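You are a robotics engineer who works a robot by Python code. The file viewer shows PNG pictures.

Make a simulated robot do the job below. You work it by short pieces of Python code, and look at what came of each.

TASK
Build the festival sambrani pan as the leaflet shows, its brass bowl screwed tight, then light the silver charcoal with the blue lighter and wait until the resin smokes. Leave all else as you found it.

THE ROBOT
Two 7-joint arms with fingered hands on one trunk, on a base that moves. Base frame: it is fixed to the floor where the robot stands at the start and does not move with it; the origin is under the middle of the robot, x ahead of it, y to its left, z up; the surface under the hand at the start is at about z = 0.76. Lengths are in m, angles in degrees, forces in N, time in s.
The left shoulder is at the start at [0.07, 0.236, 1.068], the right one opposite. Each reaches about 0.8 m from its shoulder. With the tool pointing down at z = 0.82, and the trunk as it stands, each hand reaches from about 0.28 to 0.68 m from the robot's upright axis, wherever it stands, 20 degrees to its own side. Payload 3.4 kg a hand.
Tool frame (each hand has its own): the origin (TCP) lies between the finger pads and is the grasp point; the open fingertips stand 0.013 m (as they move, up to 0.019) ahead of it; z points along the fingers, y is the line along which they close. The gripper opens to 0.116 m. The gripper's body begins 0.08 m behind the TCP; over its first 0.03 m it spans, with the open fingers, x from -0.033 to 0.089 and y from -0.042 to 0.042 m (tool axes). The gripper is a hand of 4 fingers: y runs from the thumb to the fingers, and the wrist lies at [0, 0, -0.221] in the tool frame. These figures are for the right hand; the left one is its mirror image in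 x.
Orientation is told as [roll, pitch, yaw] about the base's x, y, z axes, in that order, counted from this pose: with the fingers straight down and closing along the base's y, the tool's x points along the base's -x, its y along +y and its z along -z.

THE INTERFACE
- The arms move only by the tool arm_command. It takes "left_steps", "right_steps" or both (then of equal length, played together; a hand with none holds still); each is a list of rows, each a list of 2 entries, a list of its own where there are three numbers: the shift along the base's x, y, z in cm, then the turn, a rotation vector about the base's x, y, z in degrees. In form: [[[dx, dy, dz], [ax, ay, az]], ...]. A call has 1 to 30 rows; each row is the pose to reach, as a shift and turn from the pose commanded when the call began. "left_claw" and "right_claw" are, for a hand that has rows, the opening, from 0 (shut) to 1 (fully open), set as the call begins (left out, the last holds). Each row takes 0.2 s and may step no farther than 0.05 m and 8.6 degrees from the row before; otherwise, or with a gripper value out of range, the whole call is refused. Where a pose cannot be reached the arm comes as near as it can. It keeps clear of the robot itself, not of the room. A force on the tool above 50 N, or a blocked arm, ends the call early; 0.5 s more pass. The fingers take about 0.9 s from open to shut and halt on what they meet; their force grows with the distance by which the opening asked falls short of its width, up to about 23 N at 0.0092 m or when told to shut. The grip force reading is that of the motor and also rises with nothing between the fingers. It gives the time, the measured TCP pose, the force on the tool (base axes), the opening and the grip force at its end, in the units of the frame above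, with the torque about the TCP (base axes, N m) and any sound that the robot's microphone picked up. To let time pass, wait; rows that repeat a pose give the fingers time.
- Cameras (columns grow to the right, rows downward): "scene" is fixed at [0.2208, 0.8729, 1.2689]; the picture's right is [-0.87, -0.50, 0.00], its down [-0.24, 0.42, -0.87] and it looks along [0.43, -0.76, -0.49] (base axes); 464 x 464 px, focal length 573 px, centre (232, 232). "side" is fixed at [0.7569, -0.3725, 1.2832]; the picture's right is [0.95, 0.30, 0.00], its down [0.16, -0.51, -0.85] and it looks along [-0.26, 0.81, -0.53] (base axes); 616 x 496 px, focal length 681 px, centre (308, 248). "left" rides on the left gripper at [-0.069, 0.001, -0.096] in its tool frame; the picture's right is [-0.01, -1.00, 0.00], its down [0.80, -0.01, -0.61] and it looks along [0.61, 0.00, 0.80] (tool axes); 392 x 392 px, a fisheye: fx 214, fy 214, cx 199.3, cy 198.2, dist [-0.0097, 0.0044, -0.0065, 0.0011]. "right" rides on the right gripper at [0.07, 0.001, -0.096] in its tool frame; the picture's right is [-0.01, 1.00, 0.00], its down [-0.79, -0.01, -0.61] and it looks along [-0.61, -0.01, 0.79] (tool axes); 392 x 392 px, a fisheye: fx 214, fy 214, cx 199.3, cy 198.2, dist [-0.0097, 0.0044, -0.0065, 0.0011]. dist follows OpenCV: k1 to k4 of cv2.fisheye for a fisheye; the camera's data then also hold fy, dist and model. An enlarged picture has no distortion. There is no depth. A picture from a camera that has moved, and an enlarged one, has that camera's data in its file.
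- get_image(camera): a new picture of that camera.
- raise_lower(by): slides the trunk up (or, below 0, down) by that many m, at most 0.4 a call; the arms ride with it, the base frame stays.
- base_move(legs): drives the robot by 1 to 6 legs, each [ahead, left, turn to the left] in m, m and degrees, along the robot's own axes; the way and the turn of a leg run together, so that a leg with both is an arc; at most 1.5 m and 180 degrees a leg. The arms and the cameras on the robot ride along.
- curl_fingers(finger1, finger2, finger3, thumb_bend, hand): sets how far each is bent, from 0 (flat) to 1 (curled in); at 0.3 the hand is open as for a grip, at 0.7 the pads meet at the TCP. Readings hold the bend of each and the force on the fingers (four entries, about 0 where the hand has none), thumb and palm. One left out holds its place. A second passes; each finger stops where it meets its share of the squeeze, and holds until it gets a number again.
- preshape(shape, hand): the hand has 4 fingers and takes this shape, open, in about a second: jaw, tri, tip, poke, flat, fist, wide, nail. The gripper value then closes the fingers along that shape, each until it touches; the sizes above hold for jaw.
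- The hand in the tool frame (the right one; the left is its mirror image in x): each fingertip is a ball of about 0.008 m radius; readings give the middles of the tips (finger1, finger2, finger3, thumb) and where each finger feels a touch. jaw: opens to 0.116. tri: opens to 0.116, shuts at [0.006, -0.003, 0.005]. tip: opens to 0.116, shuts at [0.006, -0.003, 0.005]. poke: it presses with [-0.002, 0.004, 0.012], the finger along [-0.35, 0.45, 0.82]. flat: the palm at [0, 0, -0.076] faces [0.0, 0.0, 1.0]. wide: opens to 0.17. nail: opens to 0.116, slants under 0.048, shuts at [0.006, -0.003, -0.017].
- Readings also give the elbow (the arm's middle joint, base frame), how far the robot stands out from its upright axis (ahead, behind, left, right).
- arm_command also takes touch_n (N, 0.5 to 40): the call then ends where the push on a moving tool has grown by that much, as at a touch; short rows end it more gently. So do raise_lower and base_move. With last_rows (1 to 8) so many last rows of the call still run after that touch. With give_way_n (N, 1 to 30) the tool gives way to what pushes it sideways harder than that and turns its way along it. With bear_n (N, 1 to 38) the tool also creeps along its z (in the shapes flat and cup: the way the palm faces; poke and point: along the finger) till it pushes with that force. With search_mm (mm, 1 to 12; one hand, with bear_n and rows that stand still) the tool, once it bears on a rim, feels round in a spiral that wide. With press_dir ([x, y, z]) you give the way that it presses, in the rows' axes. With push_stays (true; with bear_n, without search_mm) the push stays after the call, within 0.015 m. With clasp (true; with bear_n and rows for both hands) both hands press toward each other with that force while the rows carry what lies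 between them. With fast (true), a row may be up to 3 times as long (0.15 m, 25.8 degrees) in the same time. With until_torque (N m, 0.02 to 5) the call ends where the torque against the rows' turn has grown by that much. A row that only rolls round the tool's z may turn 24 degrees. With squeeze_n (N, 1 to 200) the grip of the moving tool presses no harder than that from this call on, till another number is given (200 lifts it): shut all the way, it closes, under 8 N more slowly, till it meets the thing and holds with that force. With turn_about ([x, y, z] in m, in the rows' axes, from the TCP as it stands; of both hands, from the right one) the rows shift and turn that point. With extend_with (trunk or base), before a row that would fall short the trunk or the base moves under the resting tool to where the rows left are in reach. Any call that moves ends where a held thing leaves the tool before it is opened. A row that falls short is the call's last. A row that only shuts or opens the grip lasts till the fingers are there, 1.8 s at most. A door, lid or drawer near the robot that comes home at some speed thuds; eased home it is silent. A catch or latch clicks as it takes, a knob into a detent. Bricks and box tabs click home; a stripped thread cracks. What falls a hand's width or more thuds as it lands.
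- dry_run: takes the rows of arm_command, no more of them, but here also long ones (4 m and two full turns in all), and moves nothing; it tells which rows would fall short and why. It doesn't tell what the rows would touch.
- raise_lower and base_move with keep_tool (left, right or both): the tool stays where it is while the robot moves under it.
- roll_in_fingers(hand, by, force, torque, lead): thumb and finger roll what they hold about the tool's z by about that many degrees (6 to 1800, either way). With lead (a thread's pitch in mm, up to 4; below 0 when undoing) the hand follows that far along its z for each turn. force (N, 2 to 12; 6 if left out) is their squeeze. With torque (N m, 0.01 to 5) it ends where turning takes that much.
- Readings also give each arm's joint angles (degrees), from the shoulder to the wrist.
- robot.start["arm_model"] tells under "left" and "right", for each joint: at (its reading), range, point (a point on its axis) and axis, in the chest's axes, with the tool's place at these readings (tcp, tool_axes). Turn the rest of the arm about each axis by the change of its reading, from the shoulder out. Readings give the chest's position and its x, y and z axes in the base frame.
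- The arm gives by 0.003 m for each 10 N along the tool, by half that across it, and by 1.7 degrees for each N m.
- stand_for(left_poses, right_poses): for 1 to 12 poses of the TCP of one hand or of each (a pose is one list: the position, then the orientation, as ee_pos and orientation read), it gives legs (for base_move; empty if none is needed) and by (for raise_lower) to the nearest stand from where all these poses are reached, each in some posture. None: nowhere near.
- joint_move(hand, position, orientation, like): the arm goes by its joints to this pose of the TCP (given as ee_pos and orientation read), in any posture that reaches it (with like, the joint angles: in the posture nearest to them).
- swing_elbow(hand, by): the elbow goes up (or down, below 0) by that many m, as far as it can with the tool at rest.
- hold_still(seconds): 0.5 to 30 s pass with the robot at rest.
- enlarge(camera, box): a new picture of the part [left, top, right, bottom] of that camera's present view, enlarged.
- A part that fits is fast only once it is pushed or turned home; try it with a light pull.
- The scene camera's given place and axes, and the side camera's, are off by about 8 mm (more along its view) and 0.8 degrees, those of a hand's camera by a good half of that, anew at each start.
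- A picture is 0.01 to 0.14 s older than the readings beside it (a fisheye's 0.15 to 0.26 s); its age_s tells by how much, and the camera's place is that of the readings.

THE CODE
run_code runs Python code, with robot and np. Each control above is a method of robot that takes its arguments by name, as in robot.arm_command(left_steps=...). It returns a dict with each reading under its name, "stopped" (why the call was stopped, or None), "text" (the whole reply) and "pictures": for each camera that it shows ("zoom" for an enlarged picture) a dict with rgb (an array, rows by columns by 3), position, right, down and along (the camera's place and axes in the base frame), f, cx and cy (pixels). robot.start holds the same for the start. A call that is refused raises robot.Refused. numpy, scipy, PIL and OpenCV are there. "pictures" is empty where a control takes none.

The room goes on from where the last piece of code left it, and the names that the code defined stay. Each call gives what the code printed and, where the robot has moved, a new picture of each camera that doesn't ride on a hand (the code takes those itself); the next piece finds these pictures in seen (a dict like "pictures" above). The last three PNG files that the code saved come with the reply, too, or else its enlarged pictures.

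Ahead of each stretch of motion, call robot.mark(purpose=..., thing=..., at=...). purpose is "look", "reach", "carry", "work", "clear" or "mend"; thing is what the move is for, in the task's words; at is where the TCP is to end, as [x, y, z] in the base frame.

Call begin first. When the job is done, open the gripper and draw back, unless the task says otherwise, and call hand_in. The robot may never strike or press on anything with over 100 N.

Request:
begin()

```text
The code runs in /workdir/runs/start0.
time_s: 0.0
left_ee_pos: [0.2978, 0.3687, 0.9455]
left_orientation: [0.0, 0.1, 0.0]
left_ft_force: [-0.2, 0.4, 0.3]
left_torque: [-0.01, 0.02, -0.01]
left_gripper_width: 0.116
left_gripper_force: 0.0
left_shape: jaw
left_bend: [0.3, 0.3, 0.3, 0.3]
left_finger forces: [0.0, 0.1, 0.0, 0.0, 0.0, 0.0]
left_fingertips: [[-0.0195, 0.0664, 0.0057], [0.0192, 0.0668, 0.0052], [0.0188, -0.0655, 0.0053], [-0.0185, -0.0653, 0.0048]]
left_joint angles: [-35.9, 77.8, 62.3, 133.9, 101.0, -115.3, 126.9]
left_elbow: [0.0651, 0.5095, 1.0347]
right_ee_pos: [0.4087, 0.05, 0.9204]
right_orientation: [-0.1, 0.1, -0.1]
right_ft_force: [0.2, 0.4, 0.1]
right_torque: [0.0, 0.01, 0.0]
right_gripper_width: 0.1156
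right_gripper_force: 0.0
right_shape: jaw
right_bend: [0.3, 0.3, 0.3, 0.3]
right_finger forces: [0.0, 0.1, 0.0, 0.1, 0.1, 0.0]
right_fingertips: [[0.0189, 0.0661, 0.0047], [-0.0186, 0.0662, 0.0054], [-0.0183, -0.0659, 0.005], [0.0187, -0.0663, 0.0053]]
right_joint angles: [77.1, 2.5, -63.7, 90.8, 76.0, -115.3, -7.9]
right_elbow: [0.3427, -0.222, 1.0193]
trunk travel left (down, up): [-0.575, 0.365]
robot x, y, heading: [-0.0021, -0.0024, -0.1]
stands out: [0.448, 0.263, 0.578, 0.299]
chest position: [0.0028, 0.0013, 1.0675]
chest axes: [[1.0, 0.0, -0.0021], [0.0, 1.0, -0.0016], [0.0021, 0.0016, 1.0]]
at 0 s; pictures: scene, side
```

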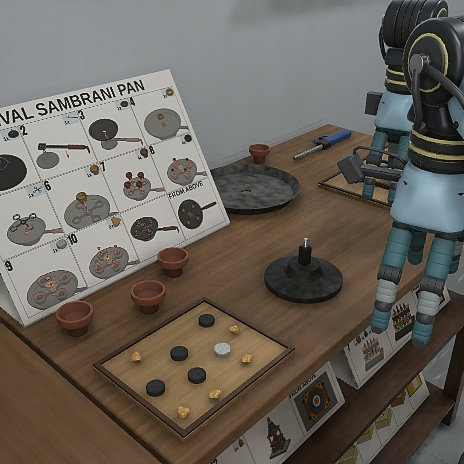

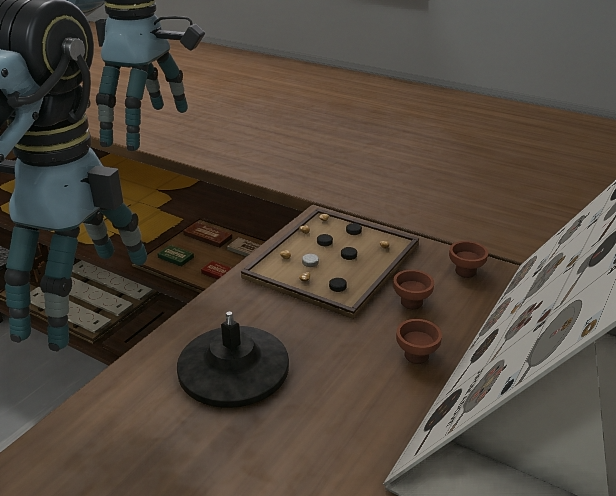

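```python
from PIL import Image
import numpy as np
def save(p,name):
    Image.fromarray(np.asarray(p['rgb']).astype(np.uint8)).save(name)
def zoom(cam,box,name):
    r=robot.enlarge(camera=cam,box=box)
    p=r['pictures']['zoom']; save(p,name); print(p['rgb'].shape)
    return p
z1=zoom('scene',[0,60,240,330],'a.png')
z2=zoom('scene',[0,100,120,220],'b.png')
z3=zoom('scene',[100,70,220,190],'c.png')
print(robot.start.keys())
```

```text
(464, 464, 3)
(464, 464, 3)
(464, 464, 3)
dict_keys(['stopped', 'text', 'time_s', 'left_ee_pos', 'left_orientation', 'left_ft_force', 'left_torque', 'left_gripper_width', 'left_gripper_force', 'left_shape', 'left_bend', 'left_finger forces', 'left_fingertips', 'left_joint angles', 'left_elbow', 'right_ee_pos', 'right_orientation', 'right_ft_force', 'right_torque', 'right_gripper_width', 'right_gripper_force', 'right_shape', 'right_bend', 'right_finger forces', 'right_fingertips', 'right_joint angles', 'right_elbow', 'trunk travel left (down, up)', 'robot x, y, heading', 'stands out', 'chest position', 'chest axes', 'pictures', 'arm_model'])
at 0 s; pictures: a.png, b.png, c.png
```

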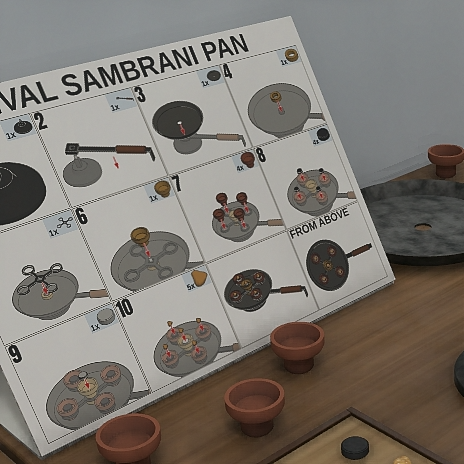

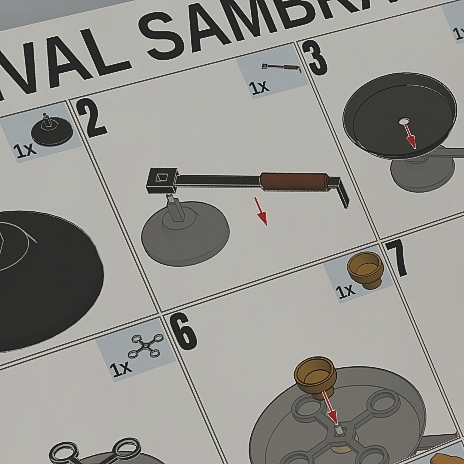

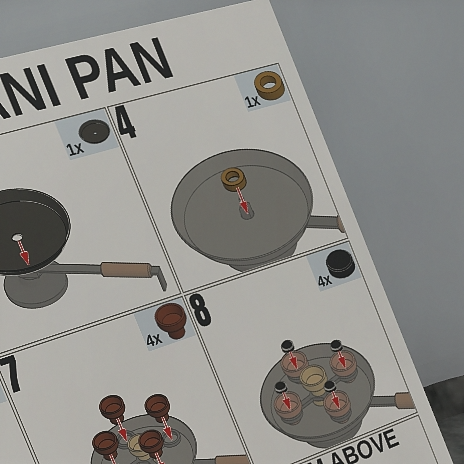

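```python
z1=zoom('scene',[0,180,80,260],'a.png')
z2=zoom('scene',[10,230,100,320],'b.png')
z3=zoom('scene',[75,215,155,295],'c.png')
```

```text
(464, 464, 3)
(464, 464, 3)
(464, 464, 3)
at 0 s; pictures: a.png, b.png, c.png
```

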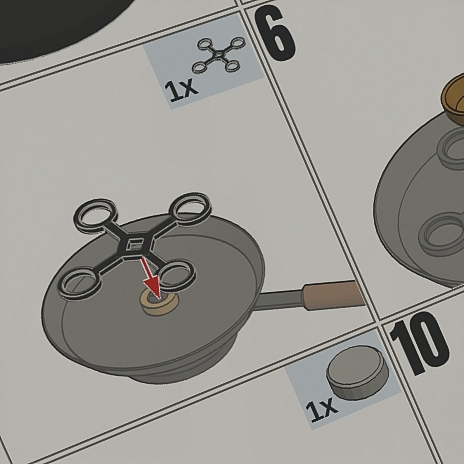

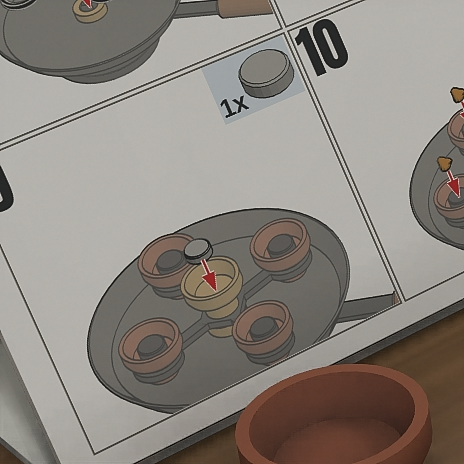

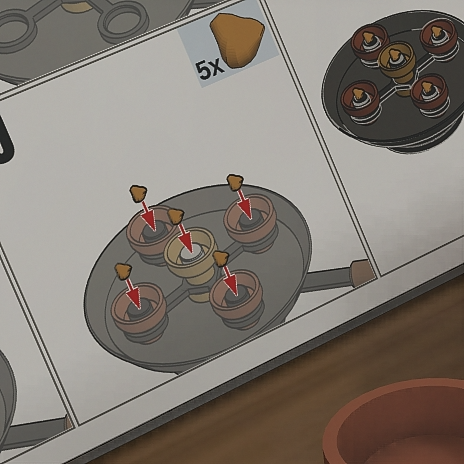

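```python
z1=zoom('scene',[120,180,200,260],'a.png')
z2=zoom('scene',[160,175,235,250],'b.png')
z3=zoom('scene',[280,110,410,240],'c.png')
```

```text
(464, 464, 3)
(464, 464, 3)
(464, 464, 3)
at 0 s; pictures: a.png, b.png, c.png
```

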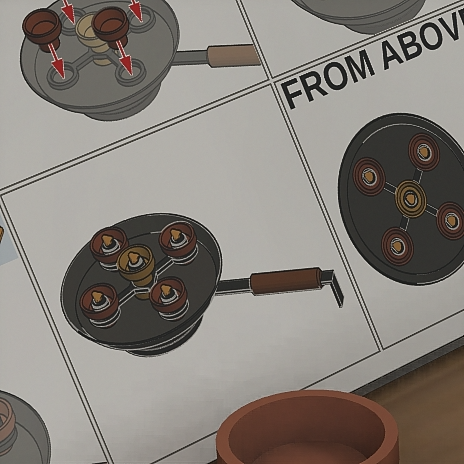

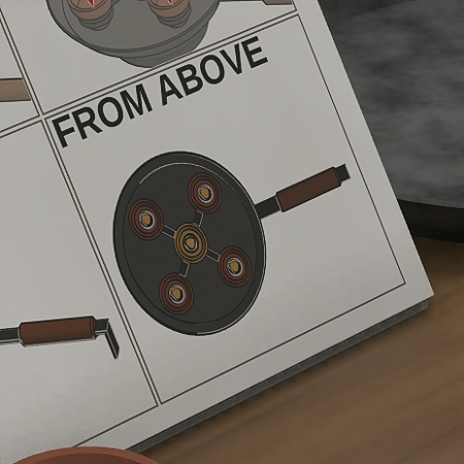

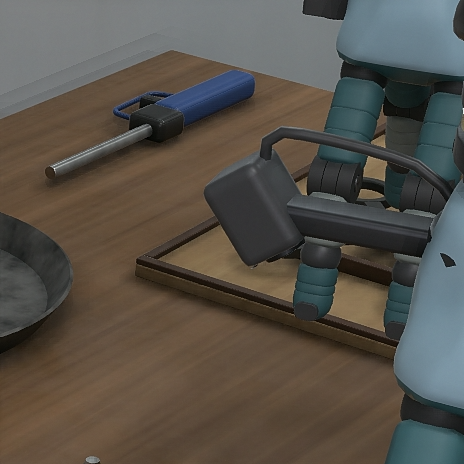

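```python
pl=robot.get_image(camera='left')['pictures']['left']
pr=robot.get_image(camera='right')['pictures']['right']
def up(p,name,s=2):
    im=Image.fromarray(np.asarray(p['rgb']).astype(np.uint8)); im.resize((im.width*s,im.height*s),Image.LANCZOS).save(name)
up(pl,'a.png');up(pr,'b.png')
for k,v in pr.items():
    if k!='rgb': print(k,v)
for c in ('scene','side'):
    print({k:v for k,v in robot.start['pictures'][c].items() if k!='rgb'})
print(robot.start['arm_model'])
```

```text
position [0.3381 0.0503 1.015 ]
right [ 0.0097  1.     -0.0048]
down [ 0.7948 -0.0048  0.6069]
along [ 0.6069 -0.0097 -0.7947]
f 214.0
cx 199.3
cy 198.2
fy 214.0
dist [-0.0097  0.0044 -0.0065  0.0011]
model fisheye
age_s 0.206
{'position': array([0.2208, 0.8729, 1.2689]), 'right': array([-0.8681, -0.4963,  0.    ]), 'down': array([-0.2409,  0.4214, -0.8743]), 'along': array([ 0.4339, -0.759 , -0.4854]), 'f': 572.7, 'cx': 232.0, 'cy': 232.0, 'age_s': 0.047}
{'position': array([ 0.7569, -0.3725,  1.2832]), 'right': array([0.9527, 0.3041, 0.    ]), 'down': array([ 0.162 , -0.5075, -0.8463]), 'along': array([-0.2573,  0.8062, -0.5327]), 'f': 681.4, 'cx': 308.0, 'cy': 248.0, 'age_s': 0.048}
{'left': {'at': [-35.87, 77.81, 62.31, 133.9, 101.04, -115.31, 126.9], 'range': [[-66.0, 170.0], [-23.0, 147.0], [-147.0, 147.0], [2.0, 144.0], [-164.0, 164.0], [-115.0, 115.0], [-172.0, 172.0]], 'point': [[0.0678, 0.1674, 0.0005], [0.0678, 0.2343, 0.0006], [0.0576, 0.3146, -0.0133], [0.0593, 0.5071, -0.0334], [0.1444, 0.4782, 0.0132], [0.2934, 0.366, 0.1017], [0.2935, 0.3661, 0.0467]], 'axis': [[0.0, -1.0, -0.0016], [0.8116, 0.001, -0.5843], [0.1234, -0.9777, 0.1698], [0.4533, -0.0967, -0.8861], [-0.7217, 0.5437, -0.4285], [-0.6003, -0.7997, -0.0037], [-0.003, -0.0024, 1.0]], 'slides': [False, False, False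, False, False, False, False], 'tcp': [0.294, 0.3665, -0.1198], 'tool_axes': [[-1.0, -0.0001, -0.003], [-0.0001, 1.0, 0.0024], [0.003, 0.0024, -1.0]]}, 'right': {'at': [77.08, 2.53, -63.67, 90.77, 76.04, -115.25, -7.91], 'range': [[-66.0, 170.0], [-23.0, 147.0], [-147.0, 147.0], [2.0, 144.0], [-164.0, 164.0], [-115.0, 115.0], [-172.0, 172.0]], 'point': [[0.0678, -0.1709, 0.0], [0.0678, -0.2378, -0.0002], [0.1477, -0.2414, -0.0183], [0.3381, -0.2242, -0.0485], [0.3781, -0.1381, -0.0131], [0.4037, 0.0466, 0.0752], [0.4038, 0.0467, 0.0202]], 'axis': [[0.0, -1.0, -0.0016], [-0.2216, 0.0016, -0.9751], [0.9742, -0.0438, -0.2215], [0.1795, -0.4446, 0.8776], [0.1237, 0.8952, 0.4282], [0.9904, -0.138, 0.0024], [0.0026, 0.0014, -1.0]], 'slides': [False, False, False, False, False, False, False], 'tcp': [0.4042, 0.0469, -0.1462], 'tool_axes': [[-1.0, 0.0004, -0.0026], [0.0004, 1.0, 0.0014], [0.0026, 0.0014, -1.0]]}}
at 0 s; pictures: a.png, b.png
```

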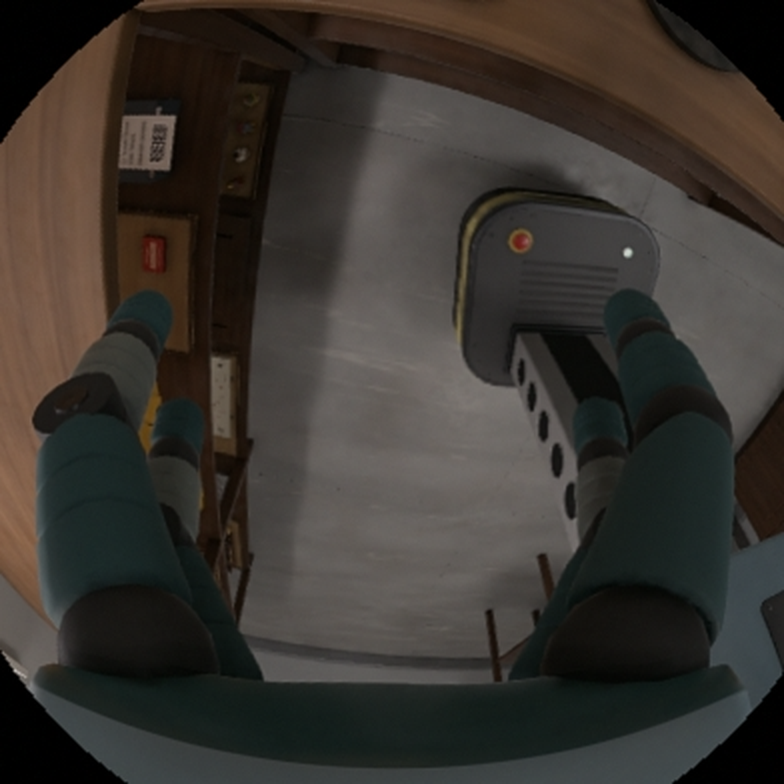

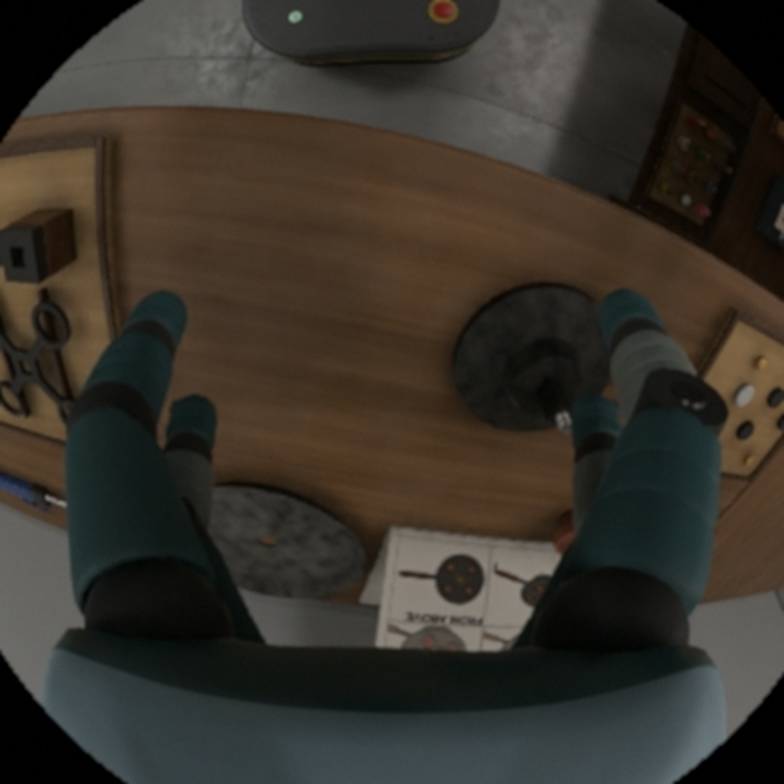

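```python
import cv2
from scipy.spatial.transform import Rotation as Rot
np.set_printoptions(precision=4,suppress=True)
def ray(p,u,v):
    if p.get('model')=='fisheye':
        K=np.array([[p['f'],0,p['cx']],[0,p['fy'],p['cy']],[0,0,1]])
        xd=(u-p['cx'])/p['f']; yd=(v-p['cy'])/p['fy']; rd=np.hypot(xd,yd)
        k=p['dist']; th=rd
        for i in range(20):
            th=rd/(1+k[0]*th**2+k[1]*th**4+k[2]*th**6+k[3]*th**8)
        s=np.sin(th)/max(rd,1e-9)
        d=np.array([xd*s,yd*s,np.cos(th)])
    else:
        d=np.array([(u-p['cx'])/p['f'],(v-p['cy'])/p['f'],1.0])
    w=d[0]*np.array(p['right'])+d[1]*np.array(p['down'])+d[2]*np.array(p['along'])
    return np.array(p['position'],float),w/np.linalg.norm(w)
def onz(p,u,v,z):
    o,d=ray(p,u,v); return o+d*(z-o[2])/d[2]
def proj(p,X):
    X=np.asarray(X,float)-np.array(p['position'])
    x,y,z=X@np.array(p['right']),X@np.array(p['down']),X@np.array(p['along'])
    if p.get('model')=='fisheye':
        r=np.hypot(x,y); th=np.arctan2(r,z); k=p['dist']
        rd=th*(1+k[0]*th**2+k[1]*th**4+k[2]*th**6+k[3]*th**8)
        return np.array([p['cx']+p['f']*rd*x/r,p['cy']+p['fy']*rd*y/r])
    return np.array([p['cx']+p['f']*x/z,p['cy']+p['f']*y/z])
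def tri(*rays):
    A=np.zeros((3,3));b=np.zeros(3)
    for o,d in rays:
        M=np.eye(3)-np.outer(d,d);A+=M;b+=M@o
    X=np.linalg.solve(A,b)
    return X,[round(float(np.linalg.norm(np.cross(X-o,d))),4) for o,d in rays]
S0=robot.start['pictures']['scene'];D0=robot.start['pictures']['side']
print('stud',tri(ray(S0,306,239),ray(D0,229.5,313)))
print('silver',tri(ray(S0,222,349),ray(D0,310,259)))
for nm,a,b in [('cupA',(173,256),(419,333)),('cupB',(147,291),(413,281)),('cupC',(74,312),(468,252)),('trayc1',(293,349),(242,272)),('trayc2',(206,298),(355,311)),('trayc3',(94,365),(419,238)),('trayc4',(183,434),(313,206))]:
    print(nm,tri(ray(S0,*a),ray(D0,*b)))
for nm,a in [('pan',(249,191)),('cupD',(259,148)),('lighter tip',(294,158)),('lighter end',(349,133)),('tray2',(318,183)),('leaf r',(230,224)),('leaf l',(24,326))]:
    print(nm,onz(S0,*a,0.77))
for nm,a in [('pan',(268,541)),('handle head',(18,257)),('cross',(27,365)),('tray2 corner',(110,140)),('base',(535,357)),('edge',(150,106)),('edge',(620,202))]:
    print(nm,onz(pr,a[0]/2,a[1]/2,0.77))
z1=zoom('side',[165,290,305,430],'a.png')
z2=zoom('side',[235,180,425,370],'b.png')
z3=zoom('right',[0,50,130,260],'c.png')
```

```text
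stud (array([0.4998, 0.1564, 0.8344]), [0.0002, 0.0002])
silver (array([0.5207, 0.3754, 0.7715]), [0.0004, 0.0004])
cupA (array([0.6929, 0.2394, 0.7898]), [0.0009, 0.0009])
cupB (array([0.6685, 0.339 , 0.7903]), [0.0003, 0.0003])
cupC (array([0.7263, 0.4288, 0.79  ]), [0.0009, 0.0009])
trayc1 (array([0.4415, 0.3241, 0.7669]), [0.0002, 0.0002])
trayc2 (array([0.6053, 0.2845, 0.7672]), [0.003, 0.003])
trayc3 (array([0.6513, 0.479 , 0.7681]), [0.0029, 0.0029])
trayc4 (array([0.4827, 0.5185, 0.7741]), [0.0019, 0.0019])
pan [ 0.7227 -0.0757  0.77  ]
cupD [ 0.8191 -0.3063  0.77  ]
lighter tip [ 0.7178 -0.2888  0.77  ]
lighter end [ 0.6659 -0.52    0.77  ]
tray2 [ 0.6147 -0.1837  0.77  ]
leaf r [0.685  0.0683 0.77  ]
leaf l [0.7838 0.4687 0.77  ]
pan [ 0.7205 -0.0954  0.77  ]
handle head [ 0.3849 -0.252   0.77  ]
cross [ 0.4864 -0.2981  0.77  ]
tray2 corner [ 0.323  -0.1307  0.77  ]
base [0.4912 0.1427 0.77  ]
edge [ 0.3091 -0.097   0.77  ]
edge [0.3769 0.1837 0.77  ]
(496, 616, 3)
(496, 616, 3)
(392, 392, 3)
at 0 s; pictures: a.png, b.png, c.png
```

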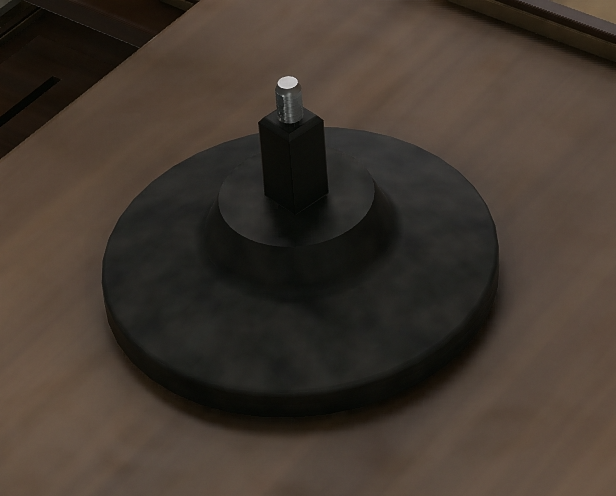

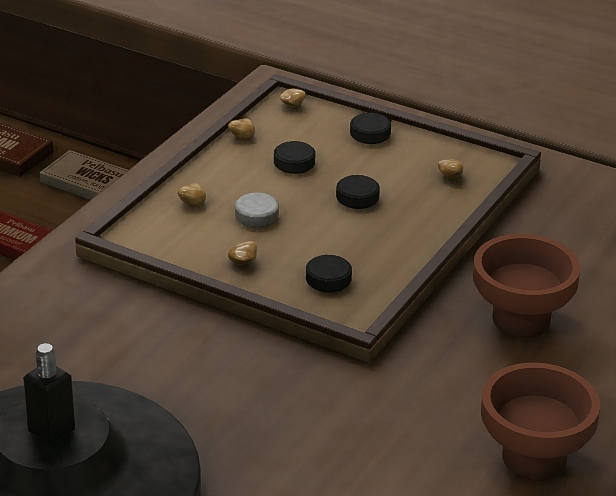

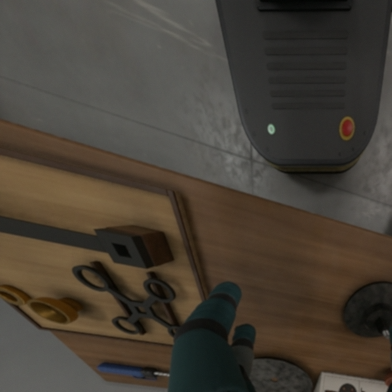

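```python
print({k:v for k,v in z3.items() if k!='rgb'})
za=zoom('right',[0,95,60,155],'a.png')
zb=zoom('right',[0,140,70,210],'b.png')
zc=zoom('right',[0,110,30,240],'c.png')
for z in (za,zb,zc): print({k:v for k,v in z.items() if k!='rgb'})
```

```text
{'position': array([0.3381, 0.0503, 1.015 ]), 'right': array([ 0.0097,  1.    , -0.0048]), 'down': array([ 0.7948, -0.0048,  0.6069]), 'along': array([ 0.6069, -0.0097, -0.7947]), 'f': 151.3, 'cx': 324.2, 'cy': 324.2, 'age_s': 0.206}
(392, 392, 3)
(392, 392, 3)
(392, 392, 3)
{'position': array([0.3381, 0.0503, 1.015 ]), 'right': array([ 0.0097,  1.    , -0.0048]), 'down': array([ 0.7948, -0.0048,  0.6069]), 'along': array([ 0.6069, -0.0097, -0.7947]), 'f': 481.6, 'cx': 767.1, 'cy': 452.6, 'age_s': 0.206}
{'position': array([0.3381, 0.0503, 1.015 ]), 'right': array([ 0.0097,  1.    , -0.0048]), 'down': array([ 0.7948, -0.0048,  0.6069]), 'along': array([ 0.6069, -0.0097, -0.7947]), 'f': 531.8, 'cx': 760.8, 'cy': 285.4, 'age_s': 0.206}
{'position': array([0.3381, 0.0503, 1.015 ]), 'right': array([ 0.0097,  1.    , -0.0048]), 'down': array([ 0.7948, -0.0048,  0.6069]), 'along': array([ 0.6069, -0.0097, -0.7947]), 'f': 404.9, 'cx': 712.2, 'cy': 272.9, 'age_s': 0.206}
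at 0 s; pictures: a.png, b.png, c.png
```

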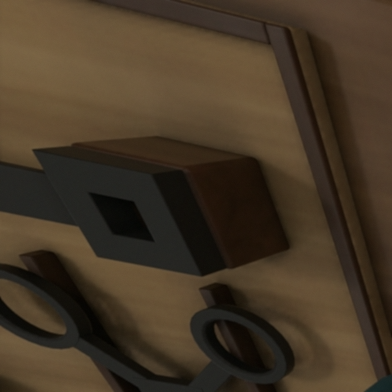

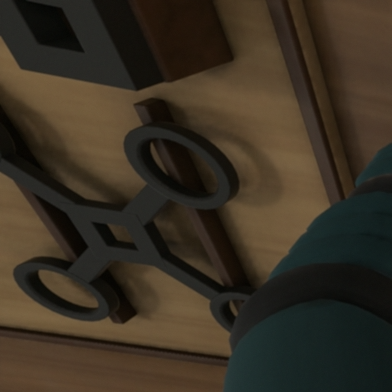

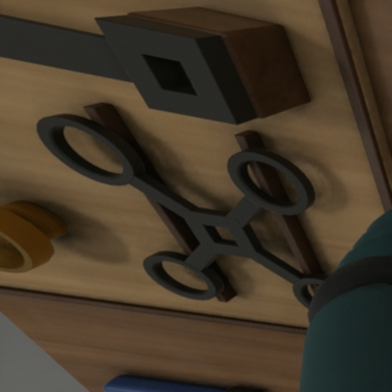

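```python
def zoom(cam,box,name=None,gain=1.0,s=1,gamma=1.0):
    p=robot.enlarge(camera=cam,box=[int(round(b)) for b in box])['pictures']['zoom']
    if name: show(p,name,gain,s,gamma)
    return p
def show(p,name,gain=1.0,s=1,gamma=1.0,pts=None,lines=None):
    a=np.asarray(p['rgb']).astype(float)
    a=np.clip(255*(a/255)**gamma*gain,0,255).astype(np.uint8)
    if s!=1: a=cv2.resize(a,None,fx=s,fy=s,interpolation=cv2.INTER_CUBIC)
    a=np.ascontiguousarray(a)
    if pts is not None:
        for X in pts:
            u=(proj(p,X))*s; cv2.circle(a,(int(round(u[0]*16)),int(round(u[1]*16))),32,(255,0,0),-1,cv2.LINE_AA,4)
    if lines is not None:
        for L in lines:
            U=np.array([proj(p,X)*s for X in L]); cv2.polylines(a,[np.round(U*16).astype(np.int32)],False,(0,255,0),1,cv2.LINE_AA,4)
    Image.fromarray(a).save(name)
zS=zoom('scene',[276,225,336,285],'a.png',1.2,2,0.55)
zD=zoom('side',[190,300,270,365],'b.png',1.2,1.5,0.55)
for z in (zS,zD): print({k:v for k,v in z.items() if k!='rgb'})
for zz in (0.1,0.2,0.3): print(zz,onz(pr,190,28,zz),onz(pr,245,5,zz),onz(pr,125,5,zz))
```

```text
{'position': array([0.2208, 0.8729, 1.2689]), 'right': array([-0.8681, -0.4963,  0.    ]), 'down': array([-0.2409,  0.4214, -0.8743]), 'along': array([ 0.4339, -0.759 , -0.4854]), 'f': 4429.1, 'cx': -340.3, 'cy': 54.1, 'age_s': 0.047}
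{'position': array([ 0.7569, -0.3725,  1.2832]), 'right': array([0.9527, 0.3041, 0.    ]), 'down': array([ 0.162 , -0.5075, -0.8463]), 'along': array([-0.2573,  0.8062, -0.5327]), 'f': 5199.4, 'cx': 903.2, 'cy': -396.8, 'age_s': 0.048}
0.1 [0.2009 0.0109 0.1   ] [0.086  0.2273 0.1   ] [ 0.0592 -0.2497  0.1   ]
0.2 [0.2159 0.0152 0.2   ] [0.1136 0.208  0.2   ] [ 0.0897 -0.2169  0.2   ]
0.3 [0.2309 0.0195 0.3   ] [0.1411 0.1886 0.3   ] [ 0.1202 -0.1841  0.3   ]
at 0 s; pictures: a.png, b.png
```

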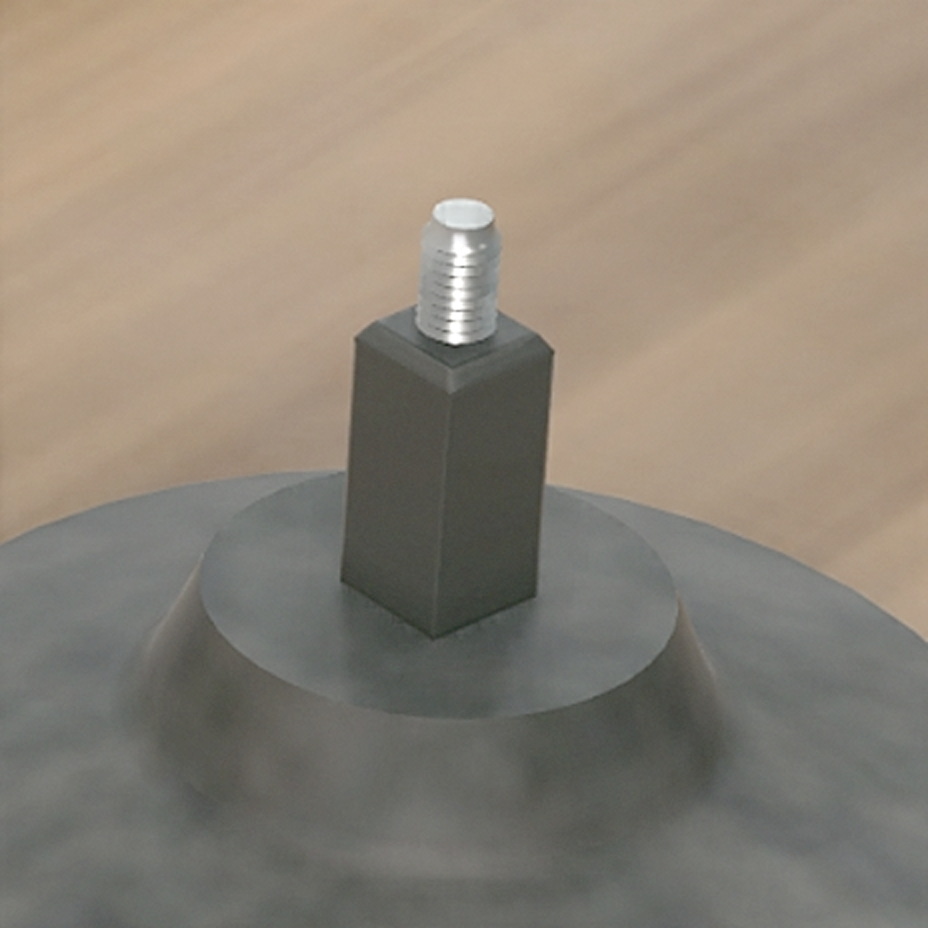

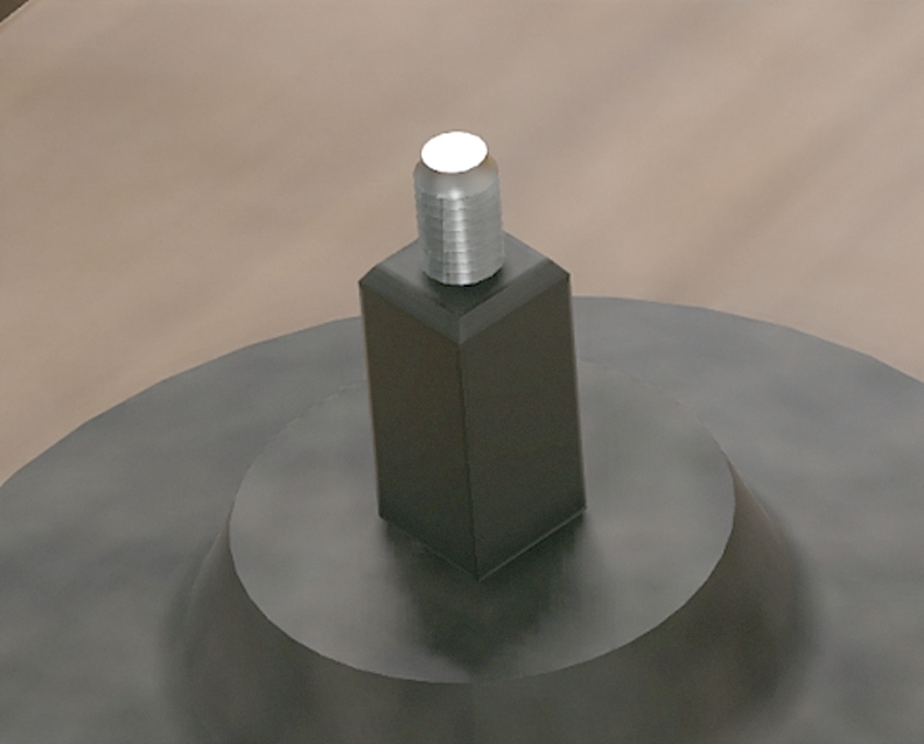

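```python
top,e=tri(ray(zS,463.5/2,213/2),ray(zD,454.5/1.5,152/1.5)); print('stud top',top,e)
from scipy.optimize import least_squares
def corners(x,y,a,yaw,z):
    return [np.array([x+a/np.sqrt(2)*np.cos(np.radians(yaw+45+90*k)),y+a/np.sqrt(2)*np.sin(np.radians(yaw+45+90*k)),z]) for k in range(4)]
# scene: left,near,right ; corner k: 0 (+x+y),1(-x+y),2(-x-y),3(+x-y)
obs=[(zS,2,0,0,(341,580)),(zS,2,1,0,(434,639)),(zS,2,2,0,(537,596)),(zS,2,0,1,(355,338)),(zS,2,1,1,(451,392)),(zS,2,2,1,(554,351)),
     (zD,1.5,2,0,(379,515)),(zD,1.5,3,0,(479,580)),(zD,1.5,0,0,(587,508)),(zD,1.5,2,1,(359,283)),(zD,1.5,3,1,(460,344)),(zD,1.5,0,1,(570,275))]
def res(q):
    r=[]
    for p,s,k,l,uv in obs:
        X=corners(q[0],q[1],q[2],q[3],q[4+l])[k]
        off=np.array(q[6:8]) if p is zS else 0
        r+=list(proj(p,X)*s-np.array(uv)+off)
    return np.array(r+[q[6]*0.1,q[7]*0.1])
f=least_squares(res,[0.5,0.156,0.014,-15,0.79,0.82,0,0]);print(f.x,f.fun.round(1))
for p,s,a,b in [(zS,2,(201,585),(680,600)),(zD,1.5,(230,530),(735,505))]:
    print('shoulder dia',np.linalg.norm(onz(p,a[0]/s,a[1]/s,f.x[4])-onz(p,b[0]/s,b[1]/s,f.x[4])))
print('stud dia',np.linalg.norm(onz(zD,415/1.5,180/1.5,0.832)-onz(zD,499/1.5,177/1.5,0.832)))
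# handle head from first views
for z in (0.79,0.80):
    print(z,[onz(za,u,v,z) for u,v in [(33,149),(154,174),(202,276),(98,257)]],[onz(za,u,v,z) for u,v in [(88,192),(134,201),(154,241),(111,233)]])
```

```text
stud top [0.5    0.1558 0.8345] [0.0003, 0.0003]
[  0.5001   0.1551   0.014  -23.9668   0.7913   0.8199  -4.6532   7.156 ] [-1.4 -0.4 -0.4  0.4 -0.8 -0.6  0.7 -2.   0.4  2.   1.5  0.3  0.7  0.8
 -0.1 -0.5 -1.4  0.   0.5 -0.7  0.6  0.8 -0.3 -0.4 -0.5  0.7]
shoulder dia 0.04820725974516519
shoulder dia 0.04854220584120149
stud dia 0.007849901958072949
0.79 [array([ 0.3556, -0.2441,  0.79  ]), array([ 0.3647, -0.2024,  0.79  ]), array([ 0.4057, -0.2124,  0.79  ]), array([ 0.397 , -0.2536,  0.79  ])] [array([ 0.371 , -0.2353,  0.79  ]), array([ 0.3745, -0.2187,  0.79  ]), array([ 0.3904, -0.2228,  0.79  ]), array([ 0.387 , -0.2391,  0.79  ])]
0.8 [array([ 0.3548, -0.231 ,  0.8   ]), array([ 0.3635, -0.1912,  0.8   ]), array([ 0.4027, -0.2008,  0.8   ]), array([ 0.3943, -0.24  ,  0.8   ])] [array([ 0.3695, -0.2226,  0.8   ]), array([ 0.3729, -0.2068,  0.8   ]), array([ 0.3881, -0.2106,  0.8   ]), array([ 0.3848, -0.2263,  0.8   ])]
at 0 s; pictures: none, as the robot has not moved
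```

```python
POST=np.array([0.5001,0.1553]); POSTYAW=-24.0
R0=np.diag([-1.,1.,-1.])
def RR(r=0,p=0,y=0): return Rot.from_euler('xyz',[r,p,y],degrees=True).as_matrix()@R0
def eul(R): return Rot.from_matrix(R@R0.T).as_euler('xyz',degrees=True)
def rv(v): return Rot.from_rotvec(np.radians(np.asarray(v,float))).as_matrix()
ST={'r':robot.start}
def upd(r):
    if 'left_ee_pos' in r or 'right_ee_pos' in r:
        d=dict(ST['r']); d.update(r); ST['r']=d
    return r
def pose(h):
    r=ST['r']; return np.array(r[h+'_ee_pos'],float),RR(*r[h+'_orientation'])
def dense(p0,Ra,wps,blend=0.04):
    P=[np.array(p0,float)];Rs=[Ra]
    for p,R in wps:
        P.append(np.array(p,float));Rs.append(Rs[-1] if R is None else R)
    # 6-vectors: shift, rotvec from start (unwrapped by chaining)
    segs=[]
    for i in range(len(P)-1):
        w=Rot.from_matrix(Rs[i+1]@Rs[i].T).as_rotvec()
        segs.append((P[i],P[i+1]-P[i],Rs[i],w))
    def at(i,t):
        a,d,R,w=segs[i]; return a+d*t,Rot.from_rotvec(w*t).as_matrix()@R
    def mix(A,B,t):
        w=Rot.from_matrix(B[1]@A[1].T).as_rotvec()
        return A[0]*(1-t)+B[0]*t,Rot.from_rotvec(w*t).as_matrix()@A[1]
    out=[];n=len(segs)
    fr=[min(0.45,blend/max(np.linalg.norm(s[1]),1e-6)) for s in segs]
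    for i in range(n):
        t0=fr[i] if i>0 else 0; t1=1-fr[i] if i<n-1 else 1
        for t in np.linspace(t0,t1,60): out.append(at(i,t))
        if i<n-1:
            A=at(i,t1);B=at(i,1);C=at(i+1,fr[i+1])
            for t in np.linspace(0,1,30)[1:-1]: out.append(mix(mix(A,B,t),mix(B,C,t),t))
    return out
def plan(h,wps,v=0.04,w=7.5,blend=0.04,n=None,start=None,ease=True):
    p0,Ra=start if start is not None else pose(h)
    D=dense(p0,Ra,wps,blend)
    c=[0]
    for a,b in zip(D[:-1],D[1:]):
        c.append(c[-1]+max(np.linalg.norm(b[0]-a[0])/v,np.degrees(Rot.from_matrix(b[1]@a[1].T).magnitude())/w,1e-9))
    c=np.array(c);T=c[-1]
    def prof(N):
        if not ease: return np.ones(N)
        k=np.arange(N); return np.minimum(1,np.minimum((k+1)/2.2,(N-k)/3.0))
    N=n or 1
    if n is None:
        while prof(N).sum()<T: N+=1
    s=np.cumsum(prof(N)); s=s/s[-1]*T
    rows=[]
    for x in s:
        j=min(max(np.searchsorted(c,x),1),len(c)-1); t=np.clip((x-c[j-1])/(c[j]-c[j-1]),0,1)
        a,b=D[j-1],D[j]; p=a[0]*(1-t)+b[0]*t
        R=Rot.from_rotvec(Rot.from_matrix(b[1]@a[1].T).as_rotvec()*t).as_matrix()@a[1]
        rows.append([[round(float(q),3) for q in (p-p0)*100],[round(float(q),3) for q in Rot.from_matrix(R@Ra.T).as_rotvec(degrees=True)]])
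    return rows
def rep(r,hs=('left','right')):
    print('t',r.get('time_s'),'stopped:',r.get('stopped'))
    for h in hs:
        if h+'_ee_pos' in r:
            print(' ',h,r[h+'_ee_pos'],r[h+'_orientation'],'F',r[h+'_ft_force'],'T',r[h+'_torque'],'w',r[h+'_gripper_width'],'g',r[h+'_gripper_force'],'ff',r.get(h+'_finger forces'))
    known=('left_','right_','time_s','trunk','robot x','stands','chest')
    for l in r['text'].split('\n'):
        if l and not l.startswith(known): print('  |',l)
def go(h,wps,claw=None,v=0.04,w=7.5,blend=0.04,hold=0,ease=True,quiet=False,**kw):
    rows=plan(h,wps,v,w,blend,ease=ease); rows+= [rows[-1]]*hold
    a={h+'_steps':rows}
    if claw is not None: a[h+'_claw']=float(claw)
    r=upd(robot.arm_command(**a,**kw))
    if not quiet: rep(r,(h,))
    return r
def dry(h,wps,**k):
    rows=plan(h,wps,**k); r=robot.dry_run(**{h+'_steps':rows}); print(len(rows),'rows:',r['text']); return r
PICS={}
def pic(cam,key=None,name=None,s=2,gain=1.15,gamma=0.8):
    p=robot.get_image(camera=cam)['pictures'][cam]
    if cam in('left','right'): p['tcp']=pose(cam)
    p['cam']=cam
    if key: PICS[key]=p
    if name: show(p,name,gain,s,gamma)
    return p
pr['tcp']=pose('right');pr['cam']='right';PICS['r0']=pr
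pl['tcp']=pose('left');pl['cam']='left';PICS['l0']=pl
dry('right',[((0.39,-0.25,0.96),RR(0,0,35)),((0.345,-0.36,0.90),RR(0,0,77)),((0.345,-0.36,0.79),None)])
```

```text
17 rows: every row is in reach
right fingertips at the last pose, as now bent (base frame): [[0.275, -0.365, 0.785], [0.283, -0.328, 0.785], [0.412, -0.357, 0.785], [0.403, -0.394, 0.785]]
at 0 s; pictures: scene, side
```

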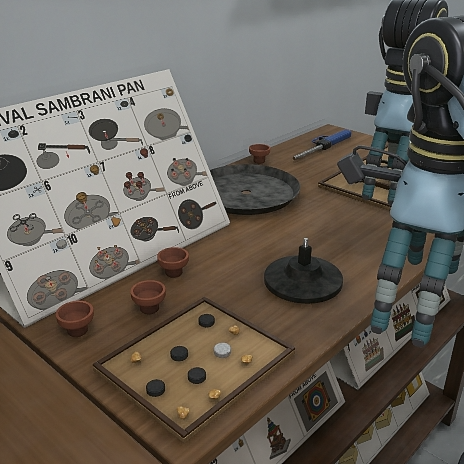

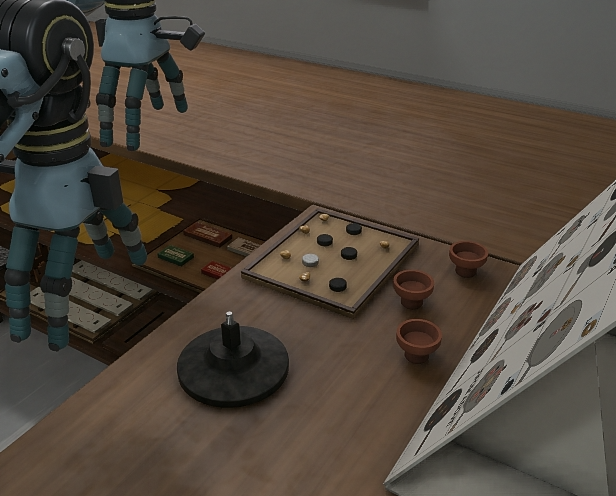

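```python
robot.mark(purpose='reach',thing='handle',at=[0.345,-0.36,0.80])
r=go('right',[((0.385,-0.27,0.93),RR(0,0,30))])
p=pic('right','r1','a.png')
zoom('scene',[270,100,430,260],'b.png',1.15,2,0.8)
```

```text
t 3.0 stopped: None
  right [0.3844, -0.2715, 0.9298] [0.2, 0.0, 30.2] F [-0.3, 0.8, 0.3] T [-0.04, 0.0, 0.0] w 0.1156 g 0.0 ff [0.0, 0.0, 0.1, 0.0, 0.1, 0.1]
  | right joints allow a turn about the tool's z of: [240.0, -100.0]
at 3 s; pictures: scene, side, a.png, b.png
```

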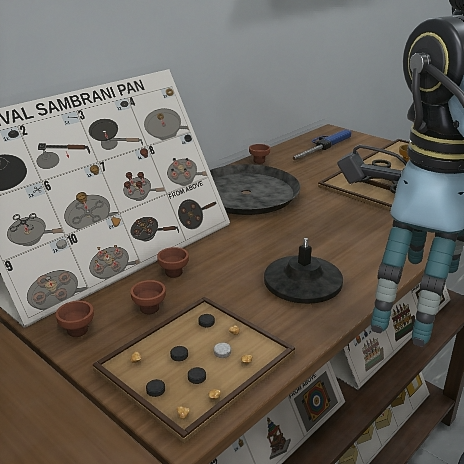

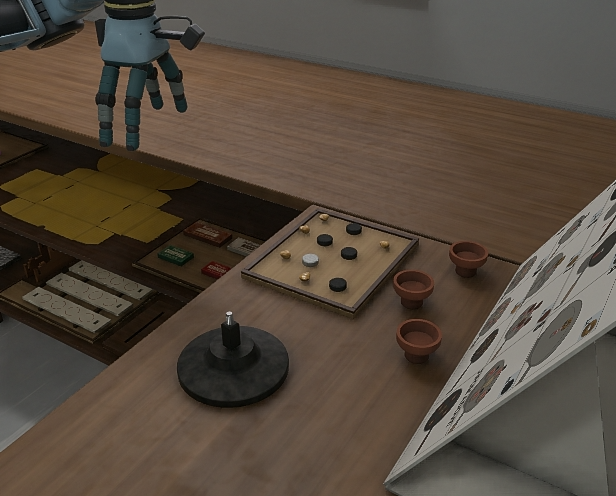

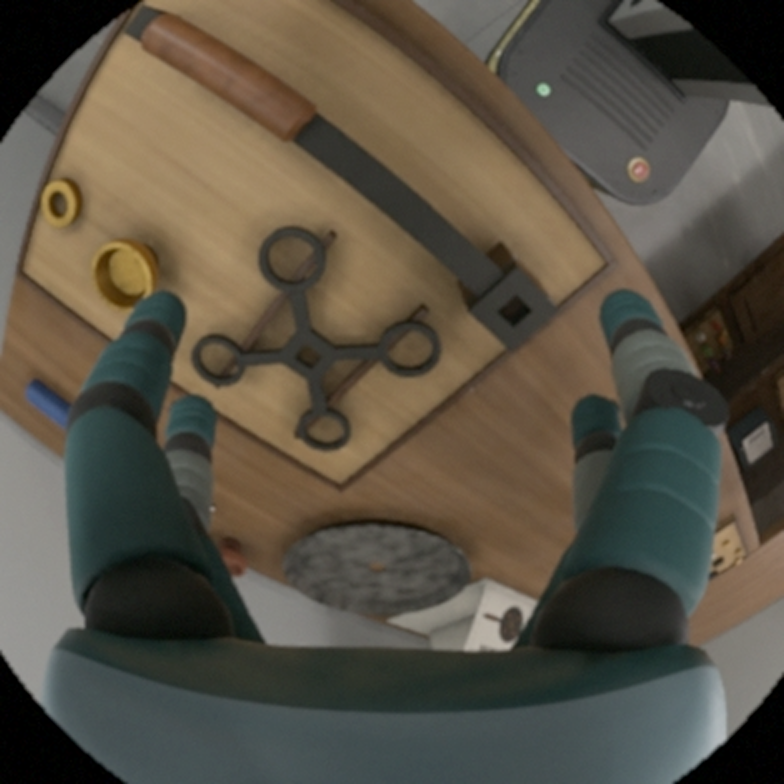

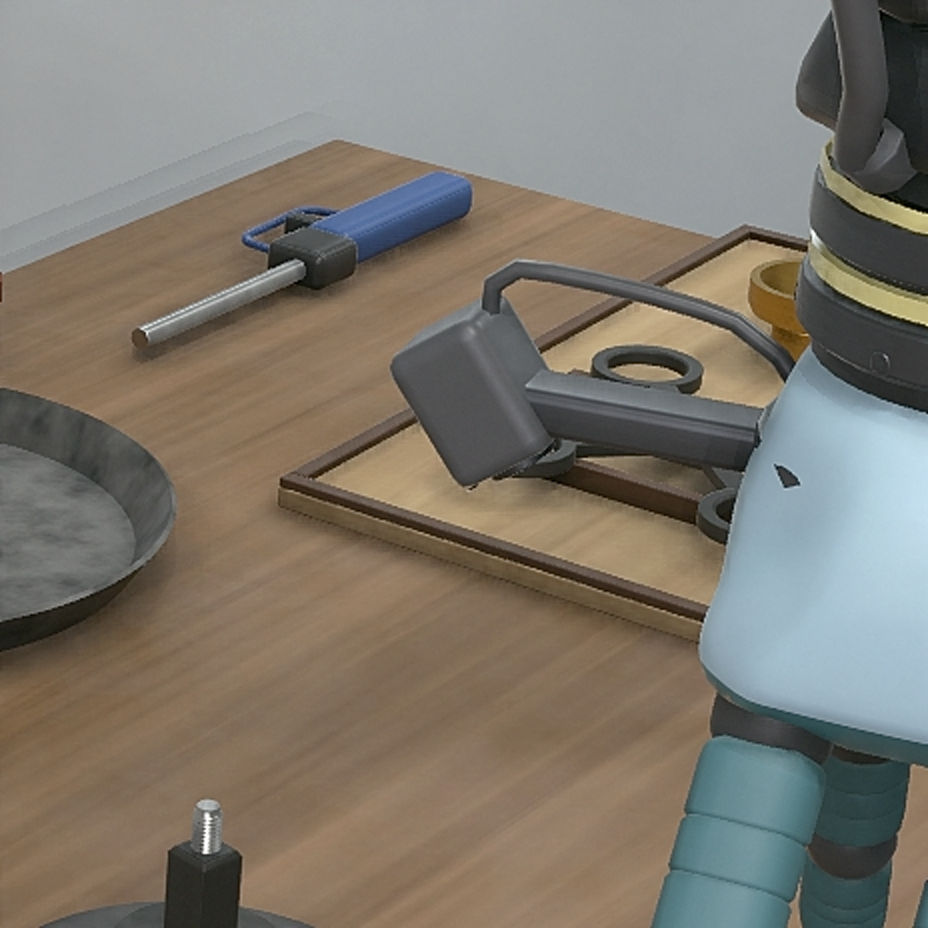

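```python
def zm(cam,box,key=None,name=None,gain=1.15,s=2,gamma=0.7):
    p=zoom(cam,box,name,gain,s,gamma); p['cam']=cam
    if cam in('left','right'): p['tcp']=pose(cam)
    if key: PICS[key]=p
    return p
for z,k in ((za,'r0head'),(zb,'r0cross'),(zc,'r0cross2')):
    z['cam']='right'; z['tcp']=pr['tcp']; PICS[k]=z
zm('right',[220,110,310,200],'r1head','a.png')
zm('right',[90,105,230,245],'r1cross','b.png')
zm('right',[55,0,165,110],'r1grip','c.png')
zm('right',[10,80,100,170],'r1bowl');zm('right',[130,230,250,350],'r1pan');
```

```text
at 3 s; pictures: a.png, b.png, c.png
```

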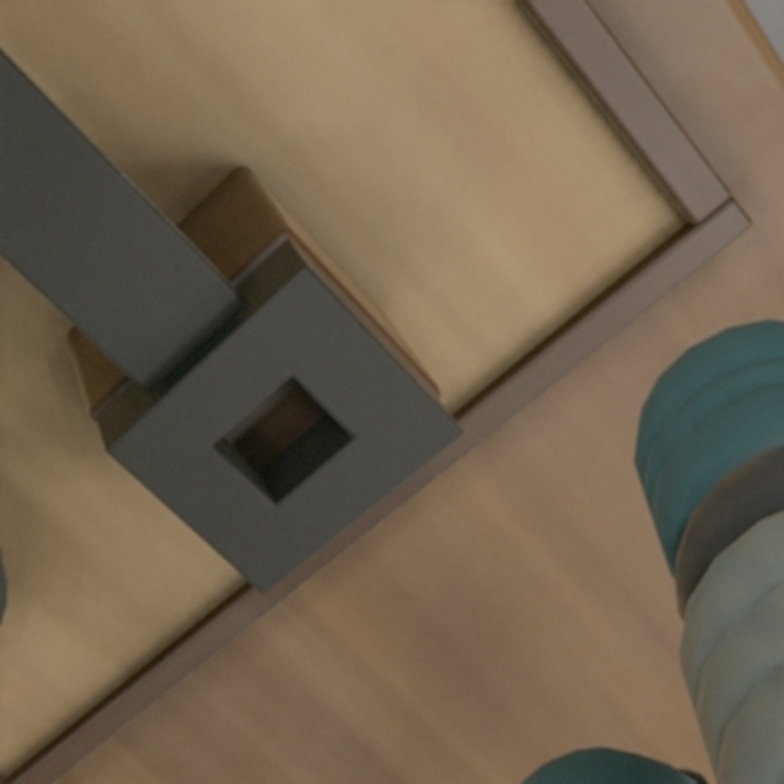

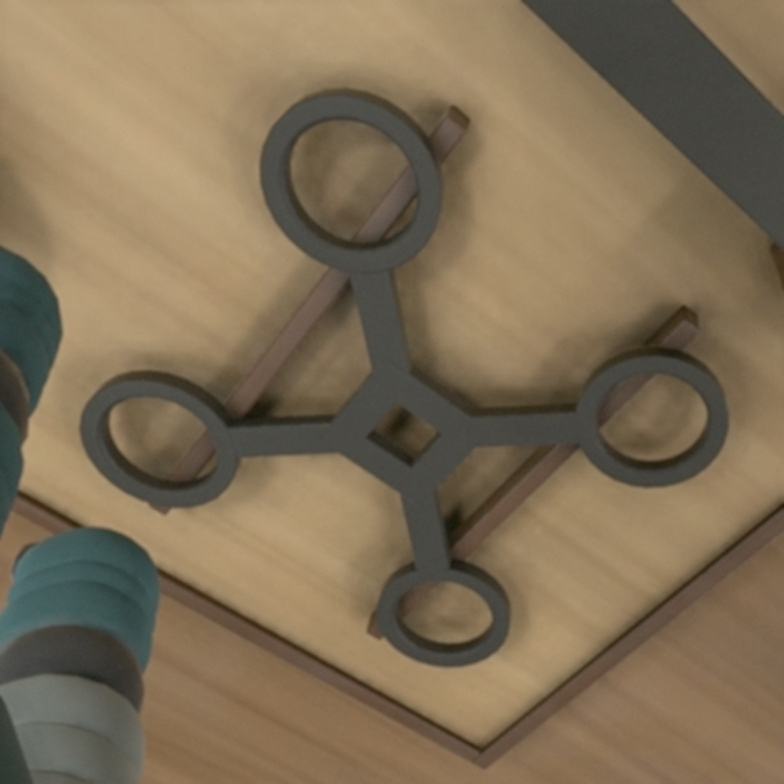

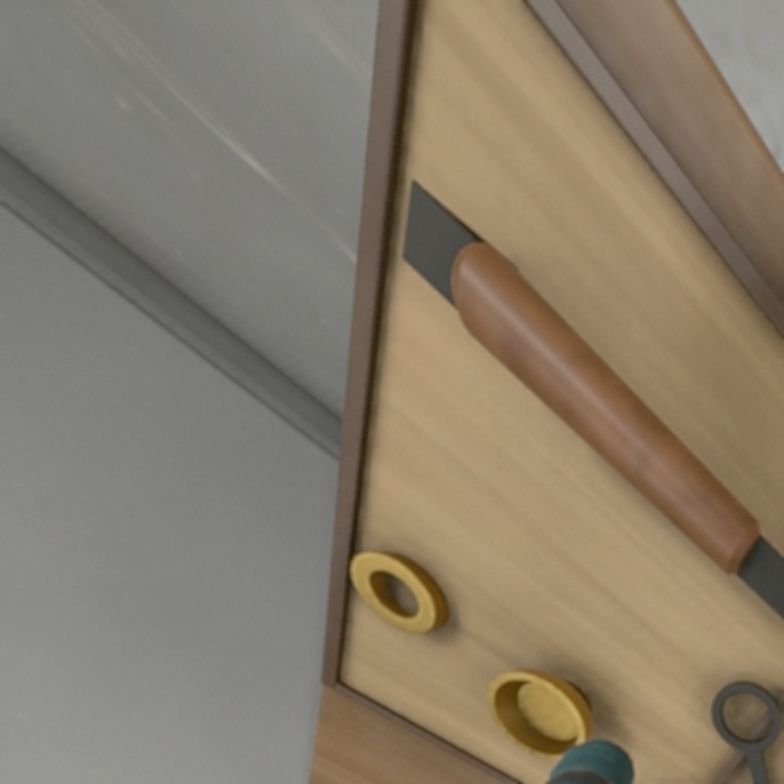

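```python
show(PICS['r1bowl'],'a.png',1.15,2,0.7);show(PICS['r1pan'],'b.png',1.15,2,0.7);show(PICS['r0cross2'],'c.png',1.3,2,0.6)
```

```text
at 3 s; pictures: a.png, b.png, c.png
```

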